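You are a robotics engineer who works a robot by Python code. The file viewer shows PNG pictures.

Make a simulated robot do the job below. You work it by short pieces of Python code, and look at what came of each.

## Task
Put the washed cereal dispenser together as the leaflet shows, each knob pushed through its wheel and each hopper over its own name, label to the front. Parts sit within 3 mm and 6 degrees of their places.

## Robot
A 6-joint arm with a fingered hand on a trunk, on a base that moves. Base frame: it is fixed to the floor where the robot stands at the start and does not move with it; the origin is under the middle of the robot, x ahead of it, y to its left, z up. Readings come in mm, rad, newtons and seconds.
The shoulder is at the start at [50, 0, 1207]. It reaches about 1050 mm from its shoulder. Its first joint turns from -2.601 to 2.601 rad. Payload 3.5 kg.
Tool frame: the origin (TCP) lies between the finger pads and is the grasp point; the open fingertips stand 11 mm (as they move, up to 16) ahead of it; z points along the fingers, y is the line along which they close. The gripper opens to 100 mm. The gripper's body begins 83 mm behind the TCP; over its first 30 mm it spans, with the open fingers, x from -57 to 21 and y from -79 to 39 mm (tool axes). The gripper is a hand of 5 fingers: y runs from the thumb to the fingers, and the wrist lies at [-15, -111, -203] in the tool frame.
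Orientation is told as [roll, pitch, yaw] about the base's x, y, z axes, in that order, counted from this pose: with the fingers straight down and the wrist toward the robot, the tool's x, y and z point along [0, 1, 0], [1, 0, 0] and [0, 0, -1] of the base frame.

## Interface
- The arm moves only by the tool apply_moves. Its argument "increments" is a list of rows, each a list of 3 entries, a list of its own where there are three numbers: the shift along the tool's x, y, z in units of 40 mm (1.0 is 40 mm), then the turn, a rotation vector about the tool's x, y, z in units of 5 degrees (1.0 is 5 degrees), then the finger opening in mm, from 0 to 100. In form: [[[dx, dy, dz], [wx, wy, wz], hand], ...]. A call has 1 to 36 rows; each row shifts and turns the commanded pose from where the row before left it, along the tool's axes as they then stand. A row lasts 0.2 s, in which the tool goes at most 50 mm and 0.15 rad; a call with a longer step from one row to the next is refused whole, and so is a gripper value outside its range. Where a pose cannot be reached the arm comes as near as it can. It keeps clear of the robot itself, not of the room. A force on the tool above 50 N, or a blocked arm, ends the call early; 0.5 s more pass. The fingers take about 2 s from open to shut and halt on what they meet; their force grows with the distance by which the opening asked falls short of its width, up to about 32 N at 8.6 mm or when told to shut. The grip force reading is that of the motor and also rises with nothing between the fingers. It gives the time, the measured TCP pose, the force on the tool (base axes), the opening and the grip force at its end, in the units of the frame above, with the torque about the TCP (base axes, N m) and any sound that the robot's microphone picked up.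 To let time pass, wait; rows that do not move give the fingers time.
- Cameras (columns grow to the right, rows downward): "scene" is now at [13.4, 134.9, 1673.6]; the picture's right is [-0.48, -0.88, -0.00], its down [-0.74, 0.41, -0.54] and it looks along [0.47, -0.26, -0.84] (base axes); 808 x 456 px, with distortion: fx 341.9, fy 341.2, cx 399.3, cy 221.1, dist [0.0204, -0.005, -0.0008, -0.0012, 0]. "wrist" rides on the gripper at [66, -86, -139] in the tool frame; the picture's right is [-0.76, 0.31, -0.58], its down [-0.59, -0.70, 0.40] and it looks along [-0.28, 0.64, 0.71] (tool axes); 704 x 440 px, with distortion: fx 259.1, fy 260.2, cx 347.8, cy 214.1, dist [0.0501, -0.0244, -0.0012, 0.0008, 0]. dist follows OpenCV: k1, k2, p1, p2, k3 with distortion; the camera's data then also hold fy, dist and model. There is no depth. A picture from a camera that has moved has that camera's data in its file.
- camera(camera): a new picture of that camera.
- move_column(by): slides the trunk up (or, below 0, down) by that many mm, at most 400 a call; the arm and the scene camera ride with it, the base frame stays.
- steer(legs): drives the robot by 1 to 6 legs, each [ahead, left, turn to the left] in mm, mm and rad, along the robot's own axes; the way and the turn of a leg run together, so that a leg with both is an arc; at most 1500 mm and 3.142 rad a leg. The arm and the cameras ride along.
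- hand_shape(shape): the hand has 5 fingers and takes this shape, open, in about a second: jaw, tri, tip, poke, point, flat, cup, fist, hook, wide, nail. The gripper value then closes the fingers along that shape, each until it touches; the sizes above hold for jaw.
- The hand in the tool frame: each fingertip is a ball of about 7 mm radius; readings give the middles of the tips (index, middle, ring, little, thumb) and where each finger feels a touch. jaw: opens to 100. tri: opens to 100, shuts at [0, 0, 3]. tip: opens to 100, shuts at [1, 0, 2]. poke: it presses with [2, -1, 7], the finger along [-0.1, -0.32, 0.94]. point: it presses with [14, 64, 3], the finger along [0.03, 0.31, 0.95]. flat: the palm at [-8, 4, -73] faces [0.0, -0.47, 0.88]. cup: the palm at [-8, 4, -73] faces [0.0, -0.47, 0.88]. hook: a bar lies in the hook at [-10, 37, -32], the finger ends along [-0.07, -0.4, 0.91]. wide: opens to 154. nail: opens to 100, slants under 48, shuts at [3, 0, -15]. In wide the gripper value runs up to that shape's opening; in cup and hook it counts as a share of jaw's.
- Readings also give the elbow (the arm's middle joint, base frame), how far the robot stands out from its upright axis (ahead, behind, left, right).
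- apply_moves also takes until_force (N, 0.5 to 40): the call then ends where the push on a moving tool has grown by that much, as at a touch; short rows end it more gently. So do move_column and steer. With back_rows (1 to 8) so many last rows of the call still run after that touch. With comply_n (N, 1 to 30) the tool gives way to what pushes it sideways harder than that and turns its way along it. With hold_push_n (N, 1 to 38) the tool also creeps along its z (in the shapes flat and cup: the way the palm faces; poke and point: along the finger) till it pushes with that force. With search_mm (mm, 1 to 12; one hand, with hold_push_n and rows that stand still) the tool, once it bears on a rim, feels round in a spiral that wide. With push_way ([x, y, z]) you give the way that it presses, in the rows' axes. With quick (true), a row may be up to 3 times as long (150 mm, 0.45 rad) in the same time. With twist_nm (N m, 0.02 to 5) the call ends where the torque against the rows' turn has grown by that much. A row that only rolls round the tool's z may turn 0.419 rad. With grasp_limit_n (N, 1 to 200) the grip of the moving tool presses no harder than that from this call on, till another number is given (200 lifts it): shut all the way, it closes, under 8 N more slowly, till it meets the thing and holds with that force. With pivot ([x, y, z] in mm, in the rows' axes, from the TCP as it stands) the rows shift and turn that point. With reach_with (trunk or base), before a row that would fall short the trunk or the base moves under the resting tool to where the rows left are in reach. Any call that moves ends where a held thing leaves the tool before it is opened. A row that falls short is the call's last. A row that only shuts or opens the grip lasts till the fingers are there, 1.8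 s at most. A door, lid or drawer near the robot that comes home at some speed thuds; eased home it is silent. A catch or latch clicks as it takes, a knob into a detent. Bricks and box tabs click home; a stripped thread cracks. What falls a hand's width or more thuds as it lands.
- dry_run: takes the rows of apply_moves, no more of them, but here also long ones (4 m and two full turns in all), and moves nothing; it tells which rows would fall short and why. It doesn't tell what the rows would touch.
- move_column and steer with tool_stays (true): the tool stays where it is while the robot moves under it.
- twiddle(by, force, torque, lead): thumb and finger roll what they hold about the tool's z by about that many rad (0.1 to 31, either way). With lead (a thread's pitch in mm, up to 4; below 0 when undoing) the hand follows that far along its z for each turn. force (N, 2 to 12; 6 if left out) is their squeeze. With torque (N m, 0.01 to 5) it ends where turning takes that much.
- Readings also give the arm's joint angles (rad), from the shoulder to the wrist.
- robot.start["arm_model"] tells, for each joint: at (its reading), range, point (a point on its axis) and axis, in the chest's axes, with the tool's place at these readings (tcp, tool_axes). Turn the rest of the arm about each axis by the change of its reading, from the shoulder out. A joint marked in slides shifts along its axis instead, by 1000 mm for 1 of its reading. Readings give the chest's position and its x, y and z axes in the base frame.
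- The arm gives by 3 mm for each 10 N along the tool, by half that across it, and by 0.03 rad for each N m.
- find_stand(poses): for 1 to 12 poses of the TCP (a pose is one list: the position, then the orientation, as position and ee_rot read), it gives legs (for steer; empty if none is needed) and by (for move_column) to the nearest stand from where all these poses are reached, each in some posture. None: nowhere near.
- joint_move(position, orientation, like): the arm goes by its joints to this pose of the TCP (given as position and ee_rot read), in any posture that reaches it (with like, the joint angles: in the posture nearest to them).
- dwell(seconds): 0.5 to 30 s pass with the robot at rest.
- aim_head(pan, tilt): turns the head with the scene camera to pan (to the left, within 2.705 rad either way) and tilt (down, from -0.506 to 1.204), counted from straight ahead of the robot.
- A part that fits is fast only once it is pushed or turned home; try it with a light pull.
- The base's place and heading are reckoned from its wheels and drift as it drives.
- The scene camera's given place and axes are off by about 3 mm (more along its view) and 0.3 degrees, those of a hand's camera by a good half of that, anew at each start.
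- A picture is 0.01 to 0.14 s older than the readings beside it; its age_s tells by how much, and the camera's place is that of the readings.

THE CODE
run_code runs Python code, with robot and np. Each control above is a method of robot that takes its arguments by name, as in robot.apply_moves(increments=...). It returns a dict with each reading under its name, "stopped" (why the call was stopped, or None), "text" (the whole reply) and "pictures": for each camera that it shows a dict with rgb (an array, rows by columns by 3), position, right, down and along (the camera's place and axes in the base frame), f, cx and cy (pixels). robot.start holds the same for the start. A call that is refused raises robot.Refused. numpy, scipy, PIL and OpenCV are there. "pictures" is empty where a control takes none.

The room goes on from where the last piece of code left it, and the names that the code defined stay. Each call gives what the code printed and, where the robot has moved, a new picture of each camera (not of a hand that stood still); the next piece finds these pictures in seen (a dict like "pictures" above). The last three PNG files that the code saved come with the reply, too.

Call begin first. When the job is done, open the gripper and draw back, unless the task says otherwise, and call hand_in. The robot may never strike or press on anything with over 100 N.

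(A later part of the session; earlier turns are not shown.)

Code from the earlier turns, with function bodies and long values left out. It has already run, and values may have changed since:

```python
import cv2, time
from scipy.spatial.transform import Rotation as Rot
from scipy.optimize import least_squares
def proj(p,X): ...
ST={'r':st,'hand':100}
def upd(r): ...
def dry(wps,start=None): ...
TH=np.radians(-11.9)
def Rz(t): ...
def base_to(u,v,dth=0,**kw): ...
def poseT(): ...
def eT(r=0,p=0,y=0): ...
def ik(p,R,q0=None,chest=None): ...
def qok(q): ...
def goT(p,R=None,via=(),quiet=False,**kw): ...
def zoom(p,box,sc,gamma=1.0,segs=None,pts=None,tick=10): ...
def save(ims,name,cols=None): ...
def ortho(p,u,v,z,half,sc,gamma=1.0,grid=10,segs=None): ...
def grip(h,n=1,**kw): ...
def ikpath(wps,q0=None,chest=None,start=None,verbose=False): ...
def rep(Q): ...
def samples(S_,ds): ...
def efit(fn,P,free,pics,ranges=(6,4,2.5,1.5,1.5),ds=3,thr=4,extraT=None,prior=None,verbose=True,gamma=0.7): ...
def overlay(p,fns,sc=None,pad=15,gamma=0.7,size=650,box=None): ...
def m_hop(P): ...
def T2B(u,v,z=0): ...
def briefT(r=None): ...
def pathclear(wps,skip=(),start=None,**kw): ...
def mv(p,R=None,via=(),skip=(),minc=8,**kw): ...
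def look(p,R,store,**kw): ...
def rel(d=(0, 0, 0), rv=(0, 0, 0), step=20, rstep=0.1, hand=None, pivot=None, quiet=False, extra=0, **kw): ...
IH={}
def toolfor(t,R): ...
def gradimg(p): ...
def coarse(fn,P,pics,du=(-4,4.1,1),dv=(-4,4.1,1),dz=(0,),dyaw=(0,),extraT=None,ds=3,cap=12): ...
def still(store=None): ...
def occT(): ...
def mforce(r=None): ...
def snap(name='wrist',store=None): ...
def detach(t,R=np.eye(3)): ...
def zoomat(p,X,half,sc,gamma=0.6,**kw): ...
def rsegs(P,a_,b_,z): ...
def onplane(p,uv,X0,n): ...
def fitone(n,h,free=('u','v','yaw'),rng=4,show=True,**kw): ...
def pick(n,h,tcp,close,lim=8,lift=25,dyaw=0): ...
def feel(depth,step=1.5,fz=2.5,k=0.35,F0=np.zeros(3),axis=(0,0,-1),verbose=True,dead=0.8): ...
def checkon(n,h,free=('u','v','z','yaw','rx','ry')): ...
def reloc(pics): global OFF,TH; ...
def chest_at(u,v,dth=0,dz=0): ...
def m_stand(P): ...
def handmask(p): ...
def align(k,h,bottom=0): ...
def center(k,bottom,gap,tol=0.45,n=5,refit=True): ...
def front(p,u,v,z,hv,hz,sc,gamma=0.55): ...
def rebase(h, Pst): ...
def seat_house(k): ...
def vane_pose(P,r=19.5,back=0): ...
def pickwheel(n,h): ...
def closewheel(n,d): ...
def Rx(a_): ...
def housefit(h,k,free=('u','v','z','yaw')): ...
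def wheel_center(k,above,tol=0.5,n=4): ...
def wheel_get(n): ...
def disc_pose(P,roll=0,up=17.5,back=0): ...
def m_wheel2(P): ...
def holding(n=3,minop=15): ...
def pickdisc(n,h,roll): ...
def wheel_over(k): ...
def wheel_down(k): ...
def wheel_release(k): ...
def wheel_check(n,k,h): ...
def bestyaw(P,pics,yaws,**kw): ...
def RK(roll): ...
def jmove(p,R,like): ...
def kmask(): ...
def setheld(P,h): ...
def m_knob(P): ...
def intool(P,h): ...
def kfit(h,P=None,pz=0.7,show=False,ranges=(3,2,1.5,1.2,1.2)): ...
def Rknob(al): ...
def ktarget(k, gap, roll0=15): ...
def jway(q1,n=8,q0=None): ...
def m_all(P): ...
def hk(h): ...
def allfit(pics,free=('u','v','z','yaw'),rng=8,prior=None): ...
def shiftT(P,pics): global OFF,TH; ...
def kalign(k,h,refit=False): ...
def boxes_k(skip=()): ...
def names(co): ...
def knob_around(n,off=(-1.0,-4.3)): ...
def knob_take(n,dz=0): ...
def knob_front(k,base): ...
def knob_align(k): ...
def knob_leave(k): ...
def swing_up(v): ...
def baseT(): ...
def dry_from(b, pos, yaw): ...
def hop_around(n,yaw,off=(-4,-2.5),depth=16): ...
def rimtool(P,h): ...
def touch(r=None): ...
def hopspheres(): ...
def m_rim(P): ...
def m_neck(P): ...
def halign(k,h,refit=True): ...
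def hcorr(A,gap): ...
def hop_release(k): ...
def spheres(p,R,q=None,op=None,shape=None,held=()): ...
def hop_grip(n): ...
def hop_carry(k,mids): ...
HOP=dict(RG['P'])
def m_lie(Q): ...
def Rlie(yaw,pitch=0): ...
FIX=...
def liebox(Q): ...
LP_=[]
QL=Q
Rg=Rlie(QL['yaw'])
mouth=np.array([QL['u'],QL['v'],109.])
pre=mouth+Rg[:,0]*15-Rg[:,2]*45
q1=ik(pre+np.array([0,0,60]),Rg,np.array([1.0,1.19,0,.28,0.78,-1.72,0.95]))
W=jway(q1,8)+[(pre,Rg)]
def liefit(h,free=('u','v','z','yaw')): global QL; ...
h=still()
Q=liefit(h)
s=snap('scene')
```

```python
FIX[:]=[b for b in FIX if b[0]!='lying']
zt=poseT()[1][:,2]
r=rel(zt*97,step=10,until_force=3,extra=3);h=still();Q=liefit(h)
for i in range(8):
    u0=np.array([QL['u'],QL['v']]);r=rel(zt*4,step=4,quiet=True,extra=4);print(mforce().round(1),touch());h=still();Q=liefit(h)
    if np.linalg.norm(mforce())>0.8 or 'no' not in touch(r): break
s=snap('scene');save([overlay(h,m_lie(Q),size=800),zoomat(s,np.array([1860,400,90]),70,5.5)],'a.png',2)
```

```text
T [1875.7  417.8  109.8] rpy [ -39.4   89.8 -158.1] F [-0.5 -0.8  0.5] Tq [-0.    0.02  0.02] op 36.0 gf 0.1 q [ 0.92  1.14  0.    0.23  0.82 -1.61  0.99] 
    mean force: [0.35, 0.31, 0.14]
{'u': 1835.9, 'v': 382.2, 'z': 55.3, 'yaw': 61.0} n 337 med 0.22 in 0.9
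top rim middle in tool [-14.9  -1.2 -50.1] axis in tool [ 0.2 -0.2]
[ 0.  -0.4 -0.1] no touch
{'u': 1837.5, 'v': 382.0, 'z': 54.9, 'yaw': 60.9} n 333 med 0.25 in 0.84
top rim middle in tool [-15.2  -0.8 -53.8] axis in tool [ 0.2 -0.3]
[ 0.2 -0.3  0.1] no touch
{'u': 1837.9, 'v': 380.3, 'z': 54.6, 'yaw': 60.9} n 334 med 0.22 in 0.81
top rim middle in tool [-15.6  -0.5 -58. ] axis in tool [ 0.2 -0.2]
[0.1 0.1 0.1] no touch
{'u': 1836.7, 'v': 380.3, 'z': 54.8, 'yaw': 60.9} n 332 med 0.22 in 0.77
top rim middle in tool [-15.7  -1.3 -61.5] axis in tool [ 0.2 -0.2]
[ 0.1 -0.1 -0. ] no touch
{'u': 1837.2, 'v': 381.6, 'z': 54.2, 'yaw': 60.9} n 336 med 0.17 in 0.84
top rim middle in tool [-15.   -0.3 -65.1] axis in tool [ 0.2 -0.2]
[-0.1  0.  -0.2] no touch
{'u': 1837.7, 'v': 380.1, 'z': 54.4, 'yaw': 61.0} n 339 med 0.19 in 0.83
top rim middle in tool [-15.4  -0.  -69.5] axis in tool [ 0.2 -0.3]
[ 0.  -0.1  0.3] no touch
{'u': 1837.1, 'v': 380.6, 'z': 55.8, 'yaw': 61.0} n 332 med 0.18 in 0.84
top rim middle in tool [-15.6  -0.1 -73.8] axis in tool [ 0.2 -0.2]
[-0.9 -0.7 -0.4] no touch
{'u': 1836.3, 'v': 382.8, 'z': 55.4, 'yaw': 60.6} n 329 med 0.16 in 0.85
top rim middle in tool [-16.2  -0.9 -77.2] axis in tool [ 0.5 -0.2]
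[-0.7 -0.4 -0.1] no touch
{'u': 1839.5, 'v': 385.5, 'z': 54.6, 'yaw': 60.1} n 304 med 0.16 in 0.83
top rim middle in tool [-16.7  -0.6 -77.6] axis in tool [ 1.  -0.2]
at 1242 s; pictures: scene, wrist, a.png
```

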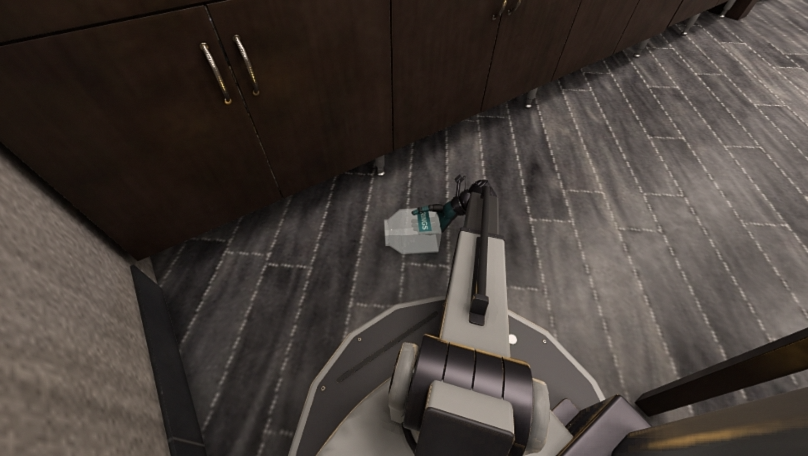

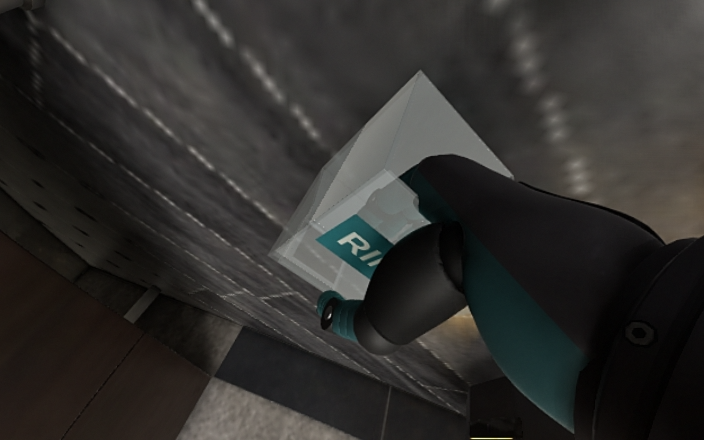

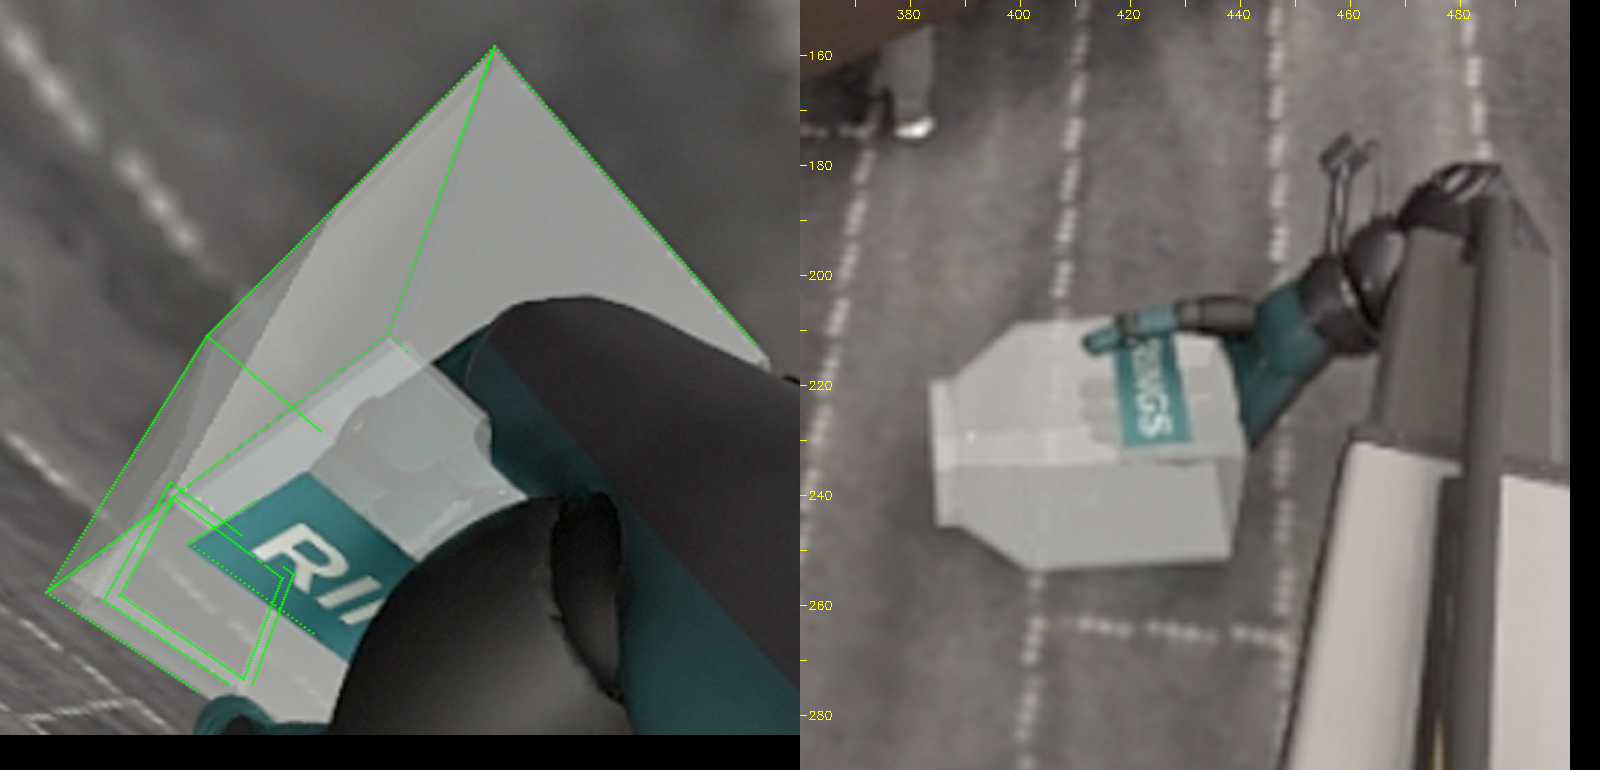

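```python
r=grip(12,3,grasp_limit_n=200);print(r['opening'],touch())
r=grip(0,4);briefT();print(r['fingertips'])
h=still();Q=liefit(h)
a_=np.radians(Q['yaw']);z_=np.array([-np.cos(a_),-np.sin(a_),0]);x_=np.array([0,0,-1.]);Rh=np.array([x_,np.cross(z_,x_),z_]).T;th=np.array([Q['u'],Q['v'],Q['z']])-z_*HOP['H']
tp,tR=h['tool'];IH.clear();IH.update(n='RINGS',f=m_hop,P=dict(HOP),t=tR.T@(th-tp),R=tR.T@Rh)
def hfit(h,ranges=(4,2.5,1.5,1.2),thr=2.5,verbose=True):
    # fit the held hopper in the tool's frame (no gimbal trouble)
    tp,tR=h['tool'];t0,Ra=IH['t'].copy(),IH['R'].copy();S0,T0=m_hop(dict(HOP,u=0,v=0,z=0,yaw=0,rx=0,ry=0))
    def pr(Q):
        Rq=Rot.from_rotvec(np.radians([Q['a'],Q['b'],Q['c']])).as_matrix();return Rq@t0+np.array([Q['x'],Q['y'],Q['zz']]),Rq@Ra
    def fn(Q):
        t,R=pr(Q);return (S0@R.T+t)@tR.T+tp,T0
    Q=efit(fn,dict(x=0,y=0,zz=0,a=0,b=0,c=0),['x','y','zz','a','b','c'],[h],ranges=ranges,thr=thr,verbose=verbose)
    t,R=pr(Q);IH.update(t=t,R=R);rim=t+R@np.array([-54,0,HOP['H']])
    print('  rim in tool',rim.round(1),'bottom',t.round(1),'axis tilt x,y',np.degrees(-R[:2,2]).round(1),'twist',np.degrees(R[0,0]).round(1));return fn(Q)
M_=hfit(h);save([overlay(h,M_,size=800)],'a.png',1)
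```

```text
13.4 no touch
T [1890.   444.4  109.6] rpy [ 24.1  89.8 -94.6] F [ 0.4  0.5 -1.2] Tq [-0.08 -0.16  0.05] op 0.0 gf 31.7 q [ 0.87  1.14  0.    0.22  0.84 -1.57  1.01] 
    mean force: [-0.19, 0.05, -0.01]
    touch: [[5.2, 1.8, 1.5], [-8.3, 1.0, 3.9], [-27.5, 1.4, 1.2], [-42.5, 0.9, -11.9], [1.4, -1.1, 2.9]]
[[5.6, 6.6, 1.6], [-7.7, 6.5, 4.1], [-28.4, 5.5, 1.2], [-41.8, 5.9, -11.9], [0.8, -6.9, 2.2]]
{'u': 1837.4, 'v': 387.5, 'z': 55.5, 'yaw': 59.5} n 284 med 0.4 in 0.68
top rim middle in tool [-17.6  -1.6 -77.2] axis in tool [ 1.7 -0.1]
{'x': 0.8, 'y': 0.1, 'zz': 0.4, 'a': -0.2, 'b': -0.1, 'c': 0.8} n 308 med 0.13 in 0.95
  rim in tool [-16.5  -2.  -76.9] bottom [-12.4  52.4 102.3] axis tilt x,y [1.6 0.1] twist -0.9
at 1246 s; pictures: scene, wrist, a.png
```

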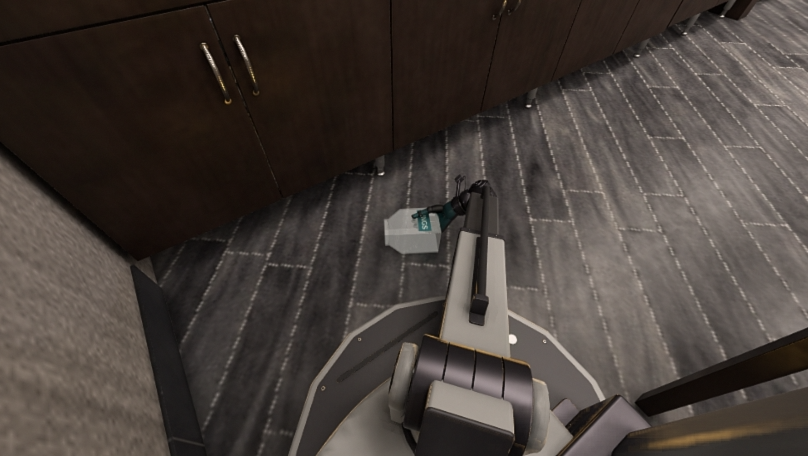

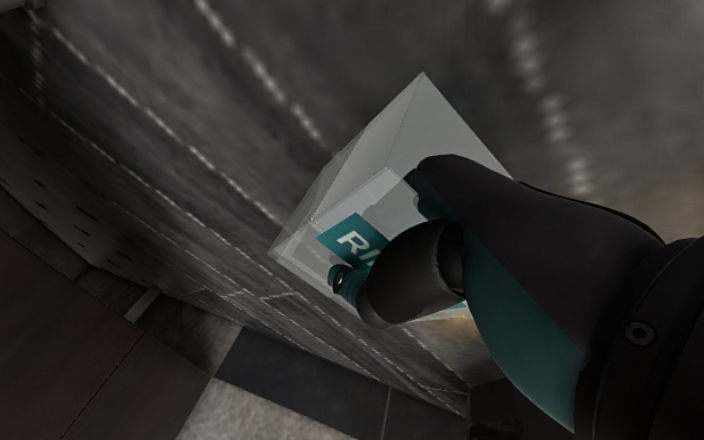

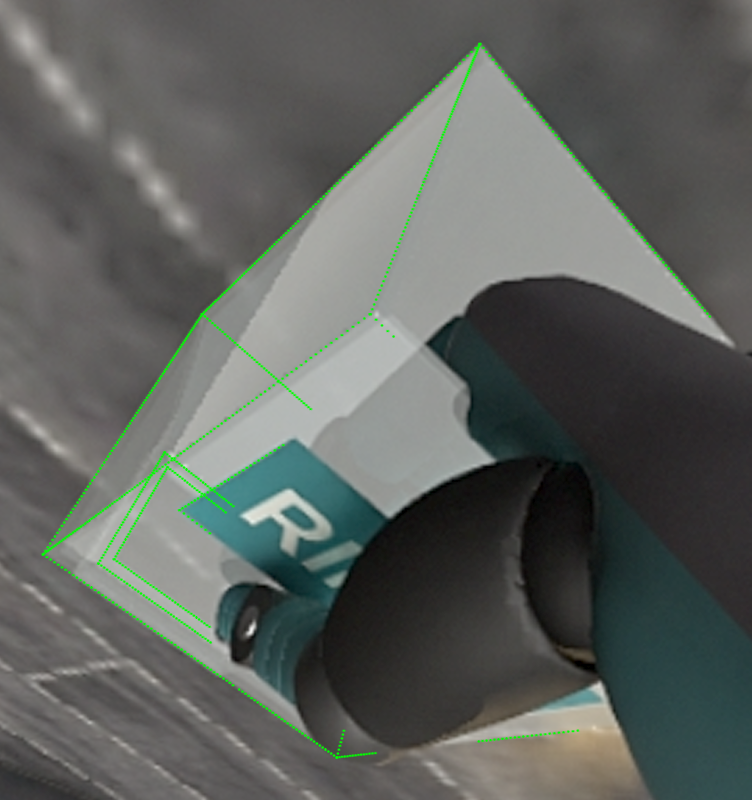

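```python
def held5():
    r=ST['r'];t=touch(r)
    if t.count('[')-1<3 or r['gripper_force']<15 or r['stopped']: briefT();raise RuntimeError('hold? %s'%t)
r=rel((0,0,20),step=5,extra=4);held5();h=still();M_=hfit(h,ranges=(6,4,2.5,1.5,1.2));save([overlay(h,M_,size=800)],'a.png',1)
```

```text
T [1891.   446.4  128. ] rpy [ -18.9   89.7 -137.6] F [-0.2  1.3 -2.3] Tq [-0.05 -0.02  0.  ] op 0.0 gf 32.2 q [ 0.87  1.17  0.    0.22  0.84 -1.59  1.03] 
    mean force: [-0.13, -0.08, -2.43]
    touch: [[7.3, 3.3, 1.6], [-12.3, 0.3, 3.7], [-27.0, -1.6, -0.2], -, [-0.3, -0.7, 2.3]]
{'x': 1.2, 'y': 0.5, 'zz': -1.8, 'a': 0.1, 'b': -0.8, 'c': 2.0} n 179 med 0.29 in 0.68
  rim in tool [-14.3  -1.9 -78.9] bottom [-14.4  52.4 100.4] axis tilt x,y [0.8 0.1] twist -3.0
at 1248 s; pictures: scene, wrist, a.png
```

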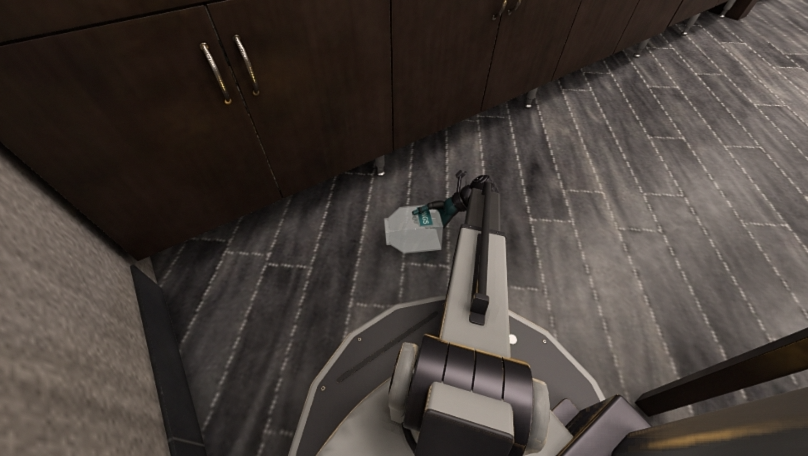

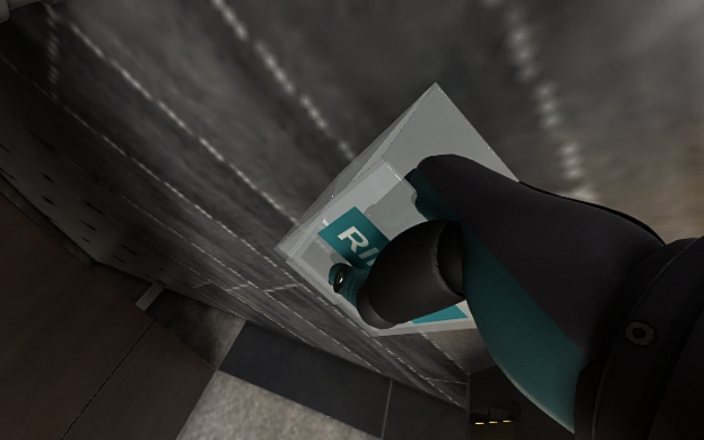

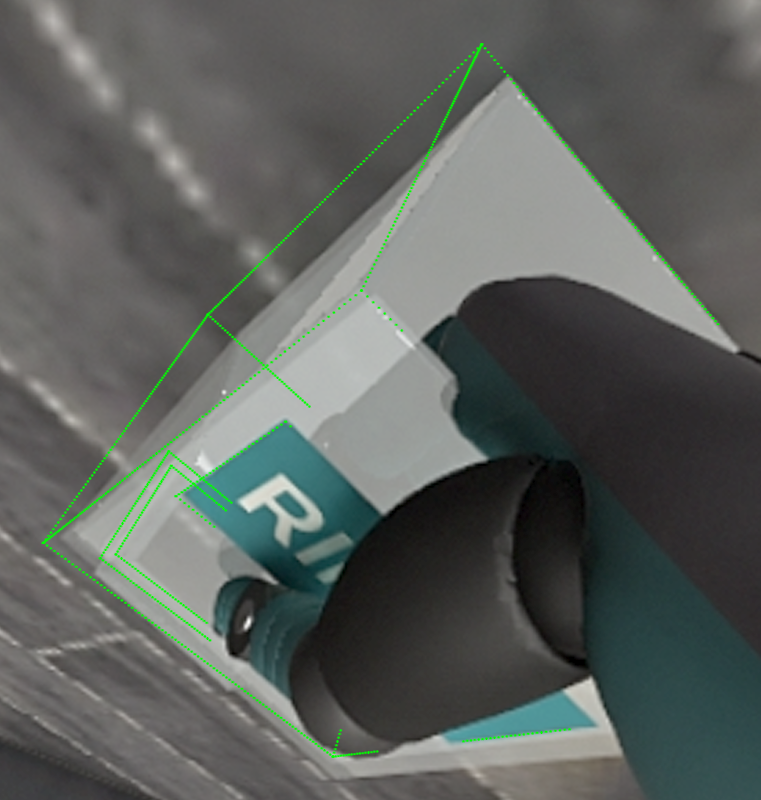

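```python
def hsearch(h,ar=(-6,6.1,2),br=(-8,8.1,2),cr=(-12,12.1,2),zr=(-3,0,3),xr=(-3,0,3)):
    tp,tR=h['tool'];S0,_=m_hop(dict(HOP,u=0,v=0,z=0,yaw=0,rx=0,ry=0));si,tt=samples(S0,5);X0=S0[si,0]+(S0[si,1]-S0[si,0])*tt[:,None];D0=S0[si,1]-S0[si,0];D0/=np.linalg.norm(D0,axis=1,keepdims=True)
    X0=X0@IH['R'].T+IH['t'];D0=D0@IH['R'].T;gx,gy=gradimg(h);gx=cv2.GaussianBlur(gx,(0,0),1.2);gy=cv2.GaussianBlur(gy,(0,0),1.2);m=handmask(h);best=(-1,)
    for a_ in np.arange(*ar):
      for b_ in np.arange(*br):
        for c_ in np.arange(*cr):
          Rq=Rot.from_rotvec(np.radians([a_,b_,c_])).as_matrix();Xr=X0@Rq.T;Dw=D0@Rq.T@tR.T
          for z_ in zr:
           for x_ in xr:
            X=(Xr+np.array([x_,0,z_]))@tR.T+tp;uv=proj(h,X);tg=proj(h,X+Dw*0.5)-uv;tg/=np.linalg.norm(tg,axis=1,keepdims=True)+1e-9
            ij=np.clip(uv.round().astype(int),0,[703,439]);g=np.linalg.norm(-gx[ij[:,1],ij[:,0]]*tg[:,1:2]+gy[ij[:,1],ij[:,0]]*tg[:,0:1],axis=1)
            sc=(np.sqrt(np.minimum(g,30))*(m[ij[:,1],ij[:,0]]>0)).sum()
            if sc>best[0]: best=(sc,Rq,np.array([x_,0,z_]),(a_,b_,c_))
    print('search',best[3],best[2]);IH.update(t=best[1]@IH['t']+best[2],R=best[1]@IH['R']);return hfit(h,ranges=(3,2,1.5,1.2))
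M_=hsearch(h);im1=overlay(h,M_,size=700)
pA,RA=poseT();pB=np.array([pA[0],pA[1],160.]);goT(pB,RA,step=8,quiet=True);held5()
Wp=[(pB,Rlie(61,a_)) for a_ in (30,60,90)];print(dry([(T2B(*w[0]),Rz(TH)@w[1]) for w in Wp]));rep(ikpath(Wp).round(2))
save([im1],'a.png',1)
```

```text
search (np.float64(-2.0), np.float64(-2.0), np.float64(8.0)) [3 0 3]
{'x': -0.4, 'y': 0.2, 'zz': -1.2, 'a': 0.9, 'b': 0.0, 'c': -0.0} n 267 med 0.35 in 0.7
  rim in tool [ -8.4  -5.  -77.5] bottom [-22.6  51.6 100.5] axis tilt x,y [-1.3  1.2] twist -10.8
every row is in reach
end [ 0.36  1.32  0.    0.14 -0.64 -1.46  1.84] min [ 0.36  1.24  0.    0.13 -0.64 -1.57  1.1 ] max [ 0.85  1.37  0.    0.19  0.73 -1.36  1.84] ok True
at 1250 s; pictures: scene, wrist, a.png
```

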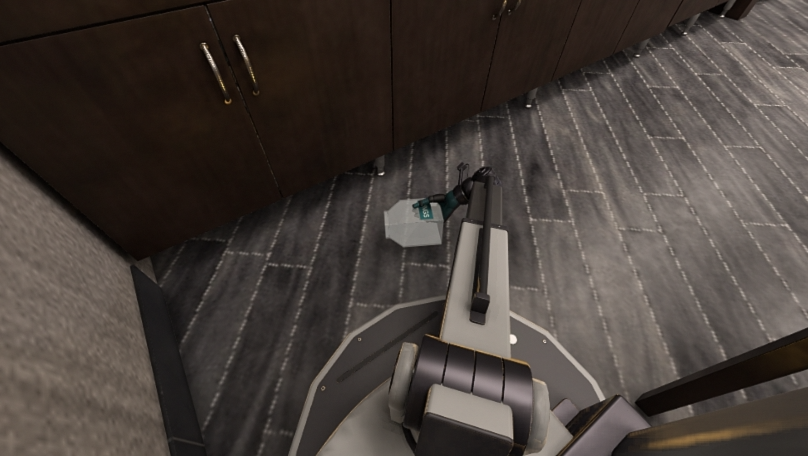

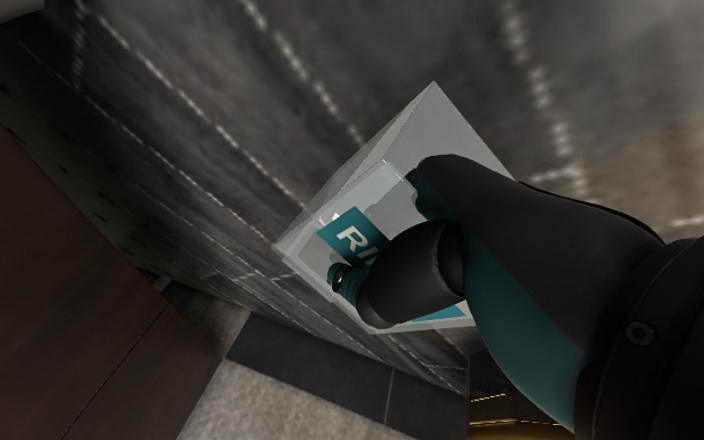

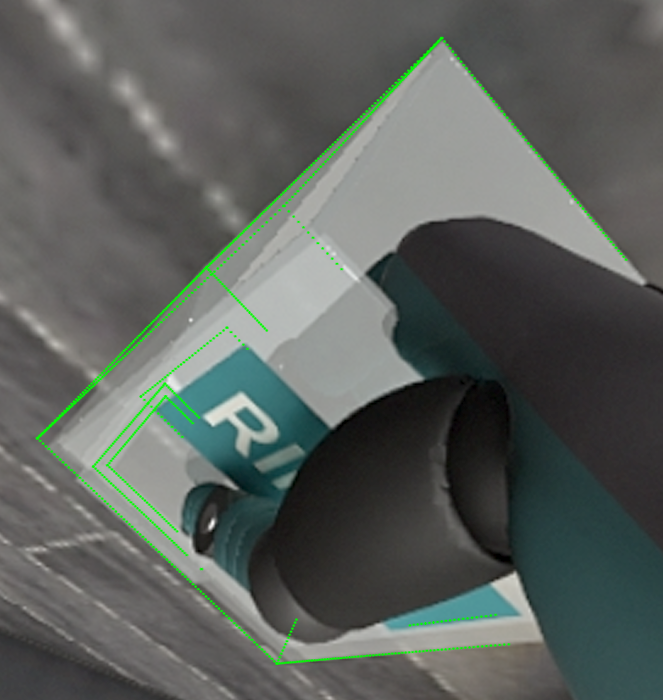

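```python
for w in Wp:
    goT(*w,step=20,rstep=0.05,quiet=True);held5();print(touch())
for yaw in (-80,-40,0):
    goT(pB+np.array([-20,0,0]),eT(0,0,yaw),step=20,rstep=0.07,quiet=True);held5()
briefT();h=still();s=snap('scene')
save([zoom(h,(240,60,540,360),3,0.6),zoomat(s,h['tool'][0],75,6)],'a.png',2)
```

```text
touch: [[6.3, 2.6, 1.9], [-11.6, -0.2, 2.8], [-27.3, -1.4, 0.2], -, [0.7, -1.4, 2.4]]
touch: [[5.4, 2.9, 2.1], [-12.3, 0.9, 4.1], [-27.2, -0.7, 0.4], [-41.7, -0.7, -13.5], [-3.4, -0.9, 2.5]]
touch: [[6.6, 3.5, 0.9], [-12.9, -0.2, 3.0], [-27.7, -1.5, 0.4], [-40.9, -2.9, -13.9], [-2.1, -1.6, 1.5]]
T [1871.8  446.9  160.9] rpy [-0.1 -0.3  0.2] F [-0.4  0.9 -1.9] Tq [0.04 0.12 0.01] op 0.0 gf 31.4 q [ 0.7   1.28  0.    0.05  0.56 -0.84 -0.99] 
    touch: [[5.5, 3.0, 1.1], [-12.1, -0.3, 3.4], [-27.0, -1.9, -0.2], [-41.6, -1.9, -12.4], [-0.9, -1.9, 2.7]]
at 1266 s; pictures: scene, wrist, a.png
```

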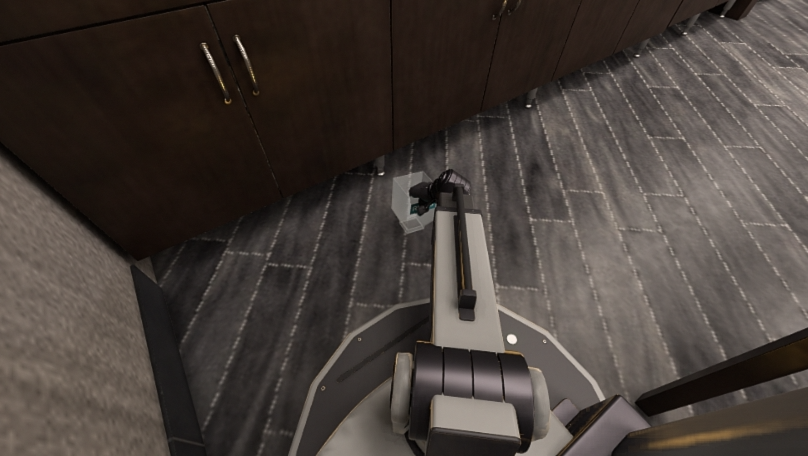

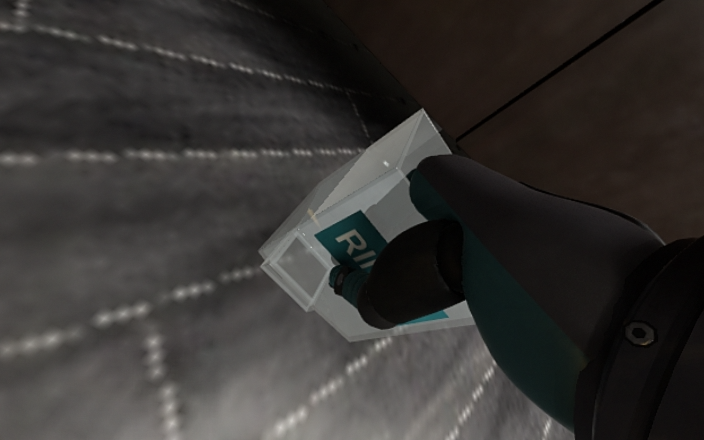

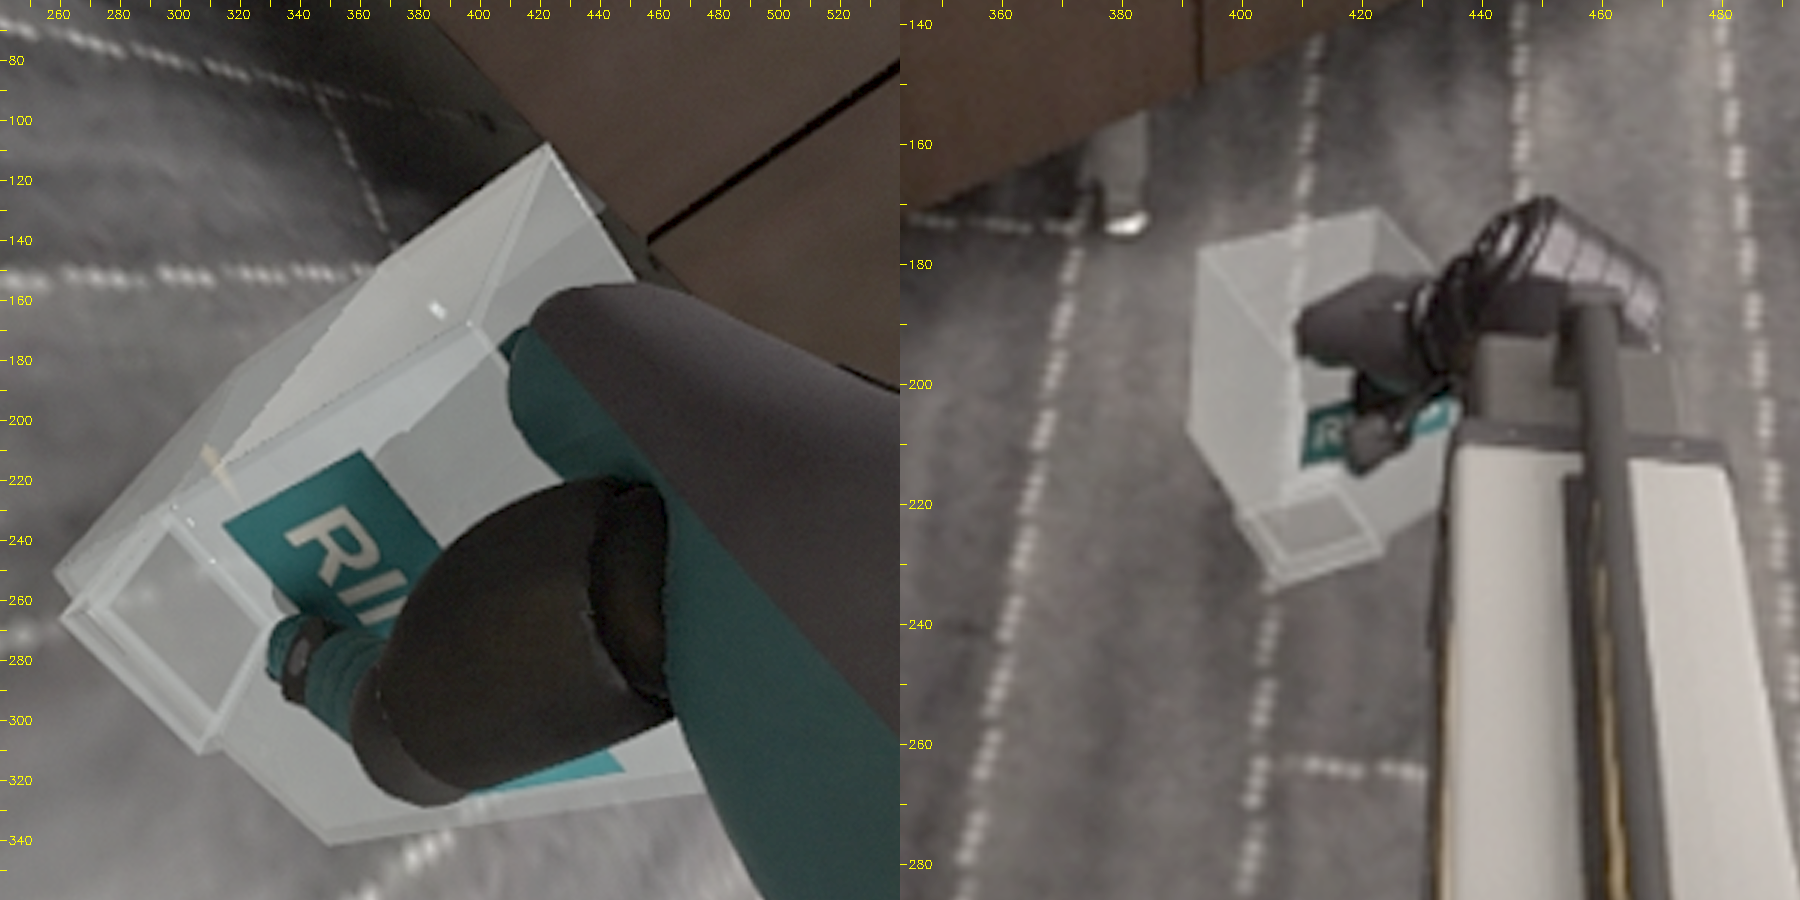

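```python
def hpnp(h,pts):
    tp,tR=h['tool'];X0=np.array([p_[0] for p_ in pts],float);uv=np.array([p_[1] for p_ in pts],float);Ra=IH['R'];t0=IH['t']
    f=lambda x:(proj(h,(X0@(Rot.from_rotvec(x[3:]).as_matrix()@Ra).T+t0+x[:3])@tR.T+tp)-uv).ravel()
    sol=least_squares(f,np.zeros(6),loss='soft_l1');x=sol.x;print('res',sol.fun.round(1));IH.update(t=t0+x[:3],R=Rot.from_rotvec(x[3:]).as_matrix()@Ra)
hpnp(h,[((-55,55,179.4),(396.7,167.5)),((55,55,179.4),(423,107.5)),((-55.3,44.8,149.4),(360,210.3)),((-55.3,44.8,110.1),(314.3,234.7)),((-55.3,-44.8,149.4),(448.3,316.7)),((-55,-55,53.9),(350,341.7)),((-29,-33,0),(307.7,311.3)),((-29,33,0),(260.3,265.7))])
def pmask():
    m=np.ones((440,704),np.uint8)
    cv2.fillPoly(m,[np.array([(327,283),(331,266),(345,262),(368,270),(378,250),(400,230),(426,217),(408,200),(405,172),(417,163),(422,155),(450,152),(490,160),(704,225),(704,440),(520,440),(470,330),(464,301),(400,326),(380,331),(362,320),(352,305),(335,297)])],0);return m
h['mask']=pmask();M_=hfit(h,ranges=(2.5,1.5,1.2,1.2));save([overlay(h,M_,size=950)],'a.png',1)
```

```text
res [-0.6 -0.2 -0.2 -0.1  0.9 -0.1  0.2  0.4  0.3  0.2 -0.6  0.1 -0.9 -1.   0.9  0.6]
{'x': 0.5, 'y': -0.0, 'zz': -0.0, 'a': -0.0, 'b': 0.1, 'c': 0.1} n 383 med 0.3 in 0.78
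  rim in tool [-24.1   4.7 -66.3] bottom [ -5.7  37.3 117.3] axis tilt x,y [ 8.3 -6.5] twist -8.0
at 1266 s; pictures: a.png
```

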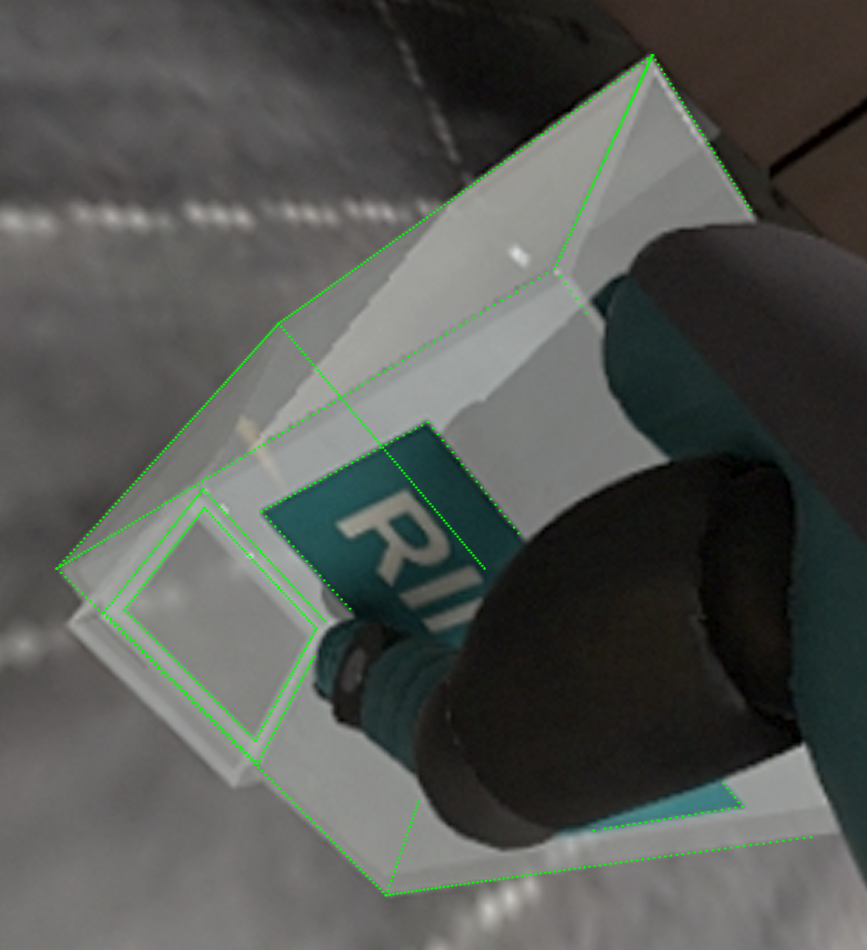

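```python
def hlook(**kw):
    h=snap();h['mask']=pmask();M_=hfit(h,ranges=(4,2.5,1.5,1.2),verbose=False,**kw);return h,M_
for i in range(3):
    upd(robot.dwell(seconds=4));h,M_=hlook();print(ST['r']['time'],touch())
save([overlay(h,M_,size=700)],'a.png',1)
```

```text
rim in tool [-23.9   4.7 -66.4] bottom [ -5.9  37.1 117.2] axis tilt x,y [ 8.1 -6.6] twist -7.8
1270.5 touch: [[6.7, 2.6, 1.1], [-12.1, 0.0, 3.2], [-26.8, -2.0, -0.5], [-43.5, -1.7, -13.2], [-0.8, -1.9, 3.7]]
  rim in tool [-23.8   4.8 -66.5] bottom [ -6.   37.  117.2] axis tilt x,y [ 8.  -6.6] twist -7.5
1274.5 touch: [[6.5, 2.8, 2.1], [-11.8, -0.5, 3.1], [-26.8, -2.4, -0.3], -, [-0.2, -2.2, 2.7]]
  rim in tool [-23.6   4.8 -66.4] bottom [ -6.1  37.1 117.3] axis tilt x,y [ 7.9 -6.6] twist -7.6
1278.5 touch: [[6.2, 3.5, 1.6], [-11.8, 0.2, 3.2], [-27.3, -1.7, 0.4], -, [-1.0, -1.6, 2.9]]
at 1278 s; pictures: scene, wrist, a.png
```

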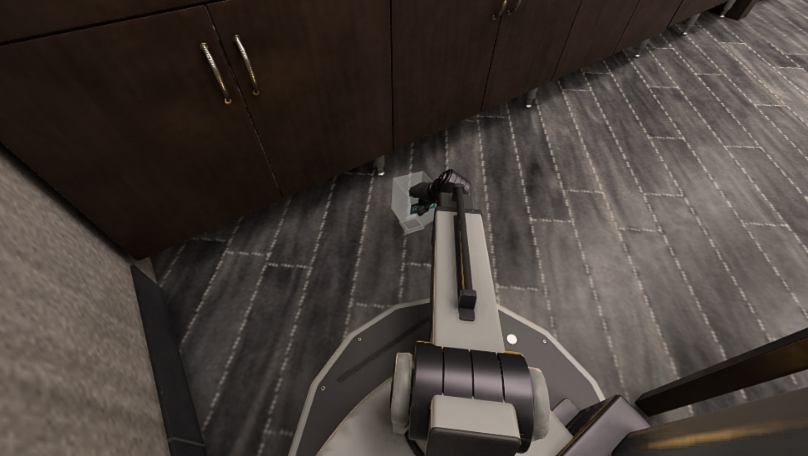

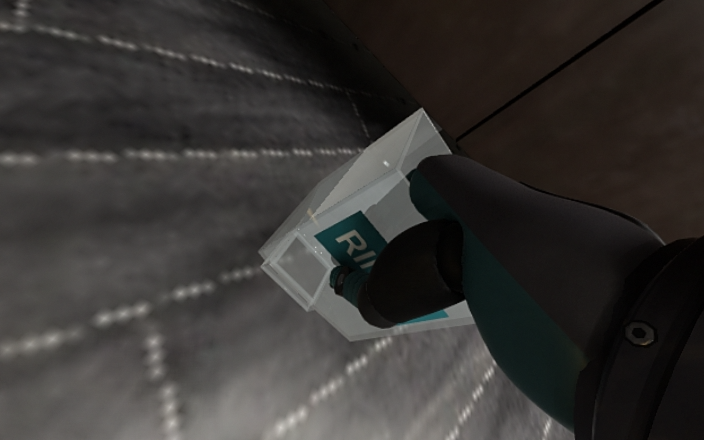

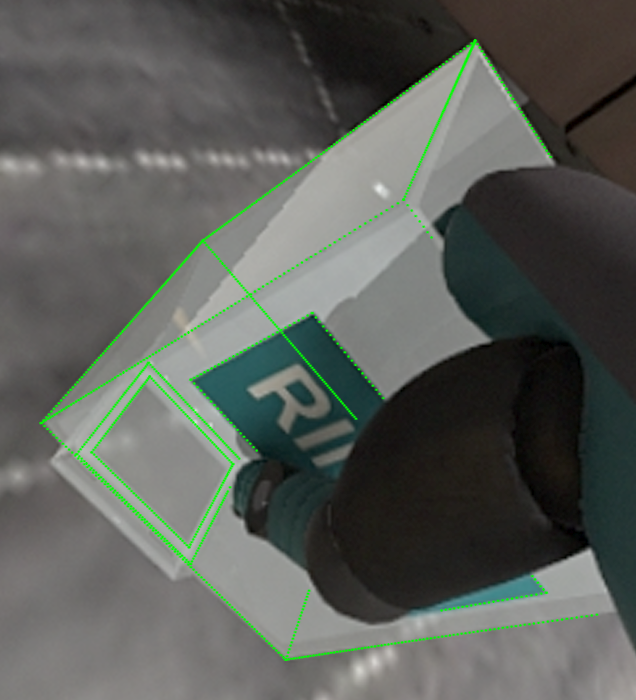

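```python
def hpose(t,yaw=0): return toolfor(t,Rz(np.radians(yaw)))
b0=np.array([1920,440,30.]);tp,tR=hpose(b0);goT(tp,tR,step=10,rstep=0.04);held5();upd(robot.dwell(seconds=1));h,M_=hlook()
for i in range(2):
    for d in ((0,0,100),(0,0,-100),(0,60,0),(0,-60,0)):
        rel(d,step=18,quiet=True);held5()
    upd(robot.dwell(seconds=1));h,M_=hlook();print(ST['r']['time'],touch())
save([overlay(h,M_,size=700)],'a.png',1)
```

```text
T [1865.6  453.6  141. ] rpy [-8.  -6.2  8.6] F [-0.2  0.3 -3.2] Tq [0.02 0.17 0.01] op 0.0 gf 32.6 q [ 0.71  1.21  0.    0.04  0.74 -0.72 -1.35] 
    touch: [[5.2, 3.3, 0.2], [-9.5, -0.3, 3.5], [-28.1, -1.9, 0.4], [-42.6, -1.0, -13.1], [-0.8, -1.4, 3.3]]
  rim in tool [-23.7   4.8 -66.4] bottom [ -5.4  37.2 117.2] axis tilt x,y [ 8.1 -6.6] twist -7.4
  rim in tool [-23.9   5.6 -65.7] bottom [ -5.1  35.7 118.3] axis tilt x,y [ 8.4 -7.3] twist -7.8
1287.9 touch: [[5.8, 2.9, 0.8], [-9.5, 0.6, 2.6], [-26.4, -1.4, 0.4], [-41.1, -1.9, -13.1], [-1.1, -2.7, 2.6]]
  rim in tool [-23.9   5.2 -65.8] bottom [ -4.7  35.7 118. ] axis tilt x,y [ 8.8 -7.1] twist -8.9
1294.5 touch: [[5.9, 3.4, 0.9], [-9.7, 0.2, 4.0], [-26.9, -2.2, 0.1], [-42.2, -1.7, -14.3], [0.0, -2.5, 2.5]]
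at 1294 s; pictures: scene, wrist, a.png
```

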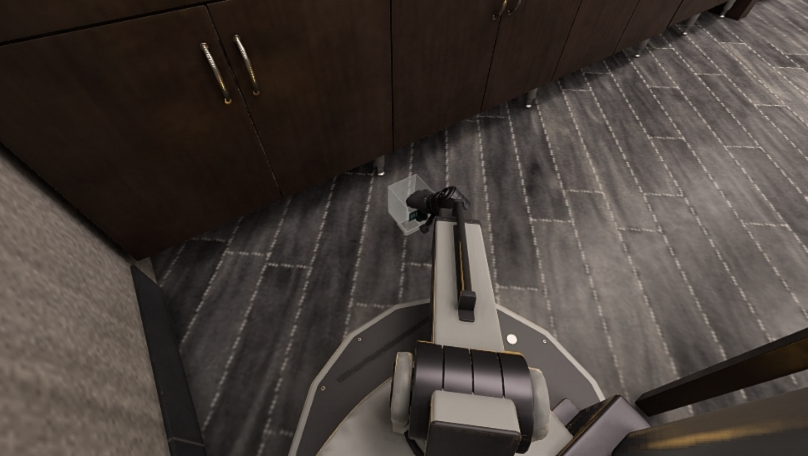

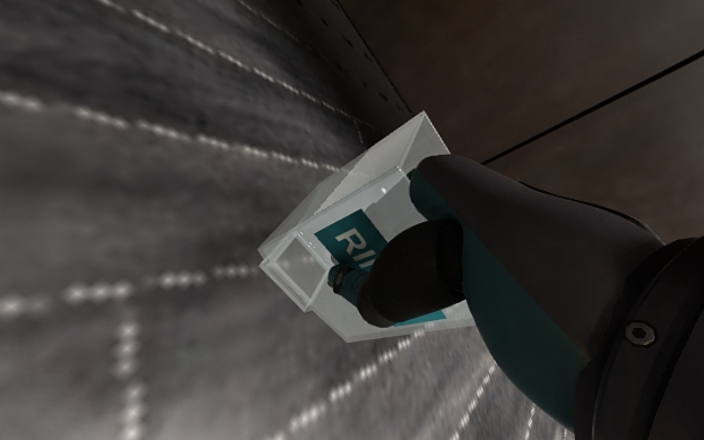

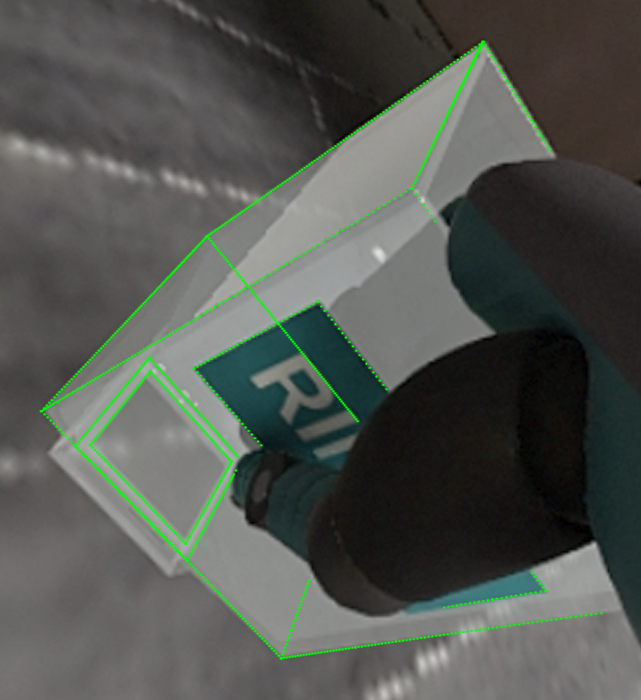

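```python
rel((0,0,60),step=15,quiet=True);held5()
upd(robot.aim_head(pan=0,tilt=1.0))
base_to(1050,760);grip(0,1);held5()
tp,tR=hpose(np.array([1750,765,120.]));goT(tp,tR,step=20);held5();h,M_=hlook()
base_to(620,765);grip(0,1);held5();h,M_=hlook();print(ST['r']['stands out'])
upd(robot.aim_head(pan=2.6,tilt=0.6));s=snap('scene');save([s['rgb'],ortho(s,0,700,0,(600,500),0.38,gamma=0.6,grid=100)],'a.png',2)
```

```text
base [1050.38  761.26    0.  ] 0.20763340576326236 None
Traceback (most recent call last):
  File "code198", line 4, in <module>
    tp,tR=hpose(np.array([1750,765,120.]));goT(tp,tR,step=20);held5();h,M_=hlook()
                                           ~~~^^^^^^^^^^^^^^^
  File "code9", line 29, in goT
    r=go(T2B(*p),None if R is None else Rz(TH)@R,via=v,quiet=True,**kw)
  File "code6", line 31, in go
    if 'would fall short' in t: raise RuntimeError(t)
                                ^^^^^^^^^^^^^^^^^^^^^
RuntimeError: would fall short: row 1, 2, 3, 4, 5 (row 1: joint 3 at its end (1 is at the shoulder); short by 23.0 mm and 0.0 rad; the last pose is in reach with the trunk moved by 50.0 mm; with reach_with the robot looks for a place from which the rows are in reach)
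at 1299 s; pictures: scene, wrist
```

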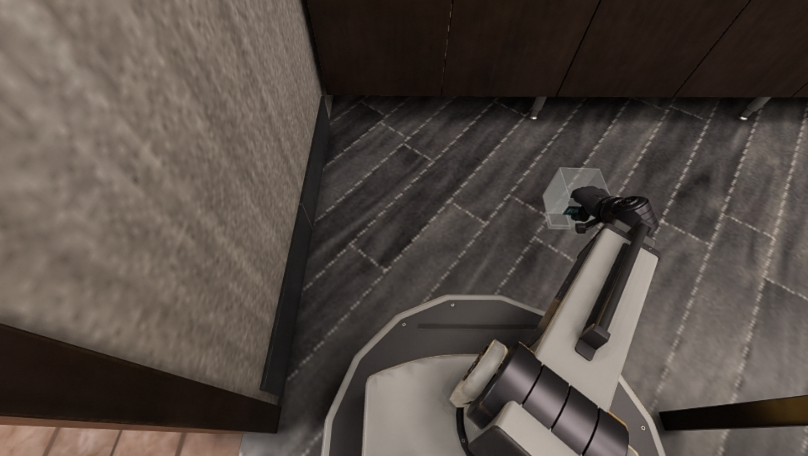

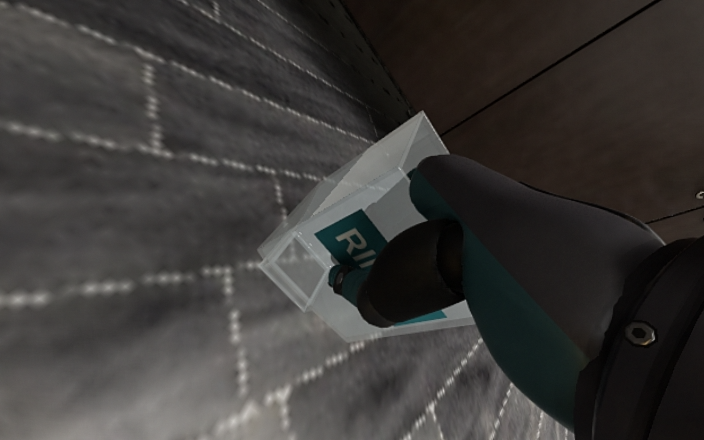

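```python
W=[hpose(np.array([1750,520,100.])),hpose(np.array([1810,765,110.]))];goT(*W[-1],via=W[:-1],step=20);held5();h,M_=hlook()
base_to(620,765);grip(0,1);held5();h,M_=hlook();print(ST['r']['stands out'])
upd(robot.aim_head(pan=2.6,tilt=0.6));s=snap('scene');save([s['rgb'],ortho(s,0,700,900,(600,500),0.38,gamma=0.6,grid=100)],'a.png',2)
```

```text
T [1757.3  780.2  216.8] rpy [-9.1 -6.8 10.1] F [ 0.7 -0.5 -2.6] Tq [0.02 0.17 0.01] op 0.0 gf 32.3 q [-0.02  1.36  0.    0.05 -0.04 -0.58 -0.17] 
    touch: [[7.0, 3.4, 0.9], [-10.2, -0.4, 2.6], [-26.8, -2.1, 0.8], [-42.3, -2.3, -14.4], [-0.4, -0.8, 2.8]]
  rim in tool [-24.3   5.3 -65.6] bottom [ -4.4  35.9 118.1] axis tilt x,y [ 9.  -7.1] twist -8.7
base [622.65 763.21   0.  ] 0.3795207443025095 None
  rim in tool [-24.6   5.3 -65.5] bottom [ -4.1  36.2 118.2] axis tilt x,y [ 9.2 -7. ] twist -8.7
[743.0, 339.0, 310.0, 310.0]
at 1309 s; pictures: scene, wrist, a.png
```

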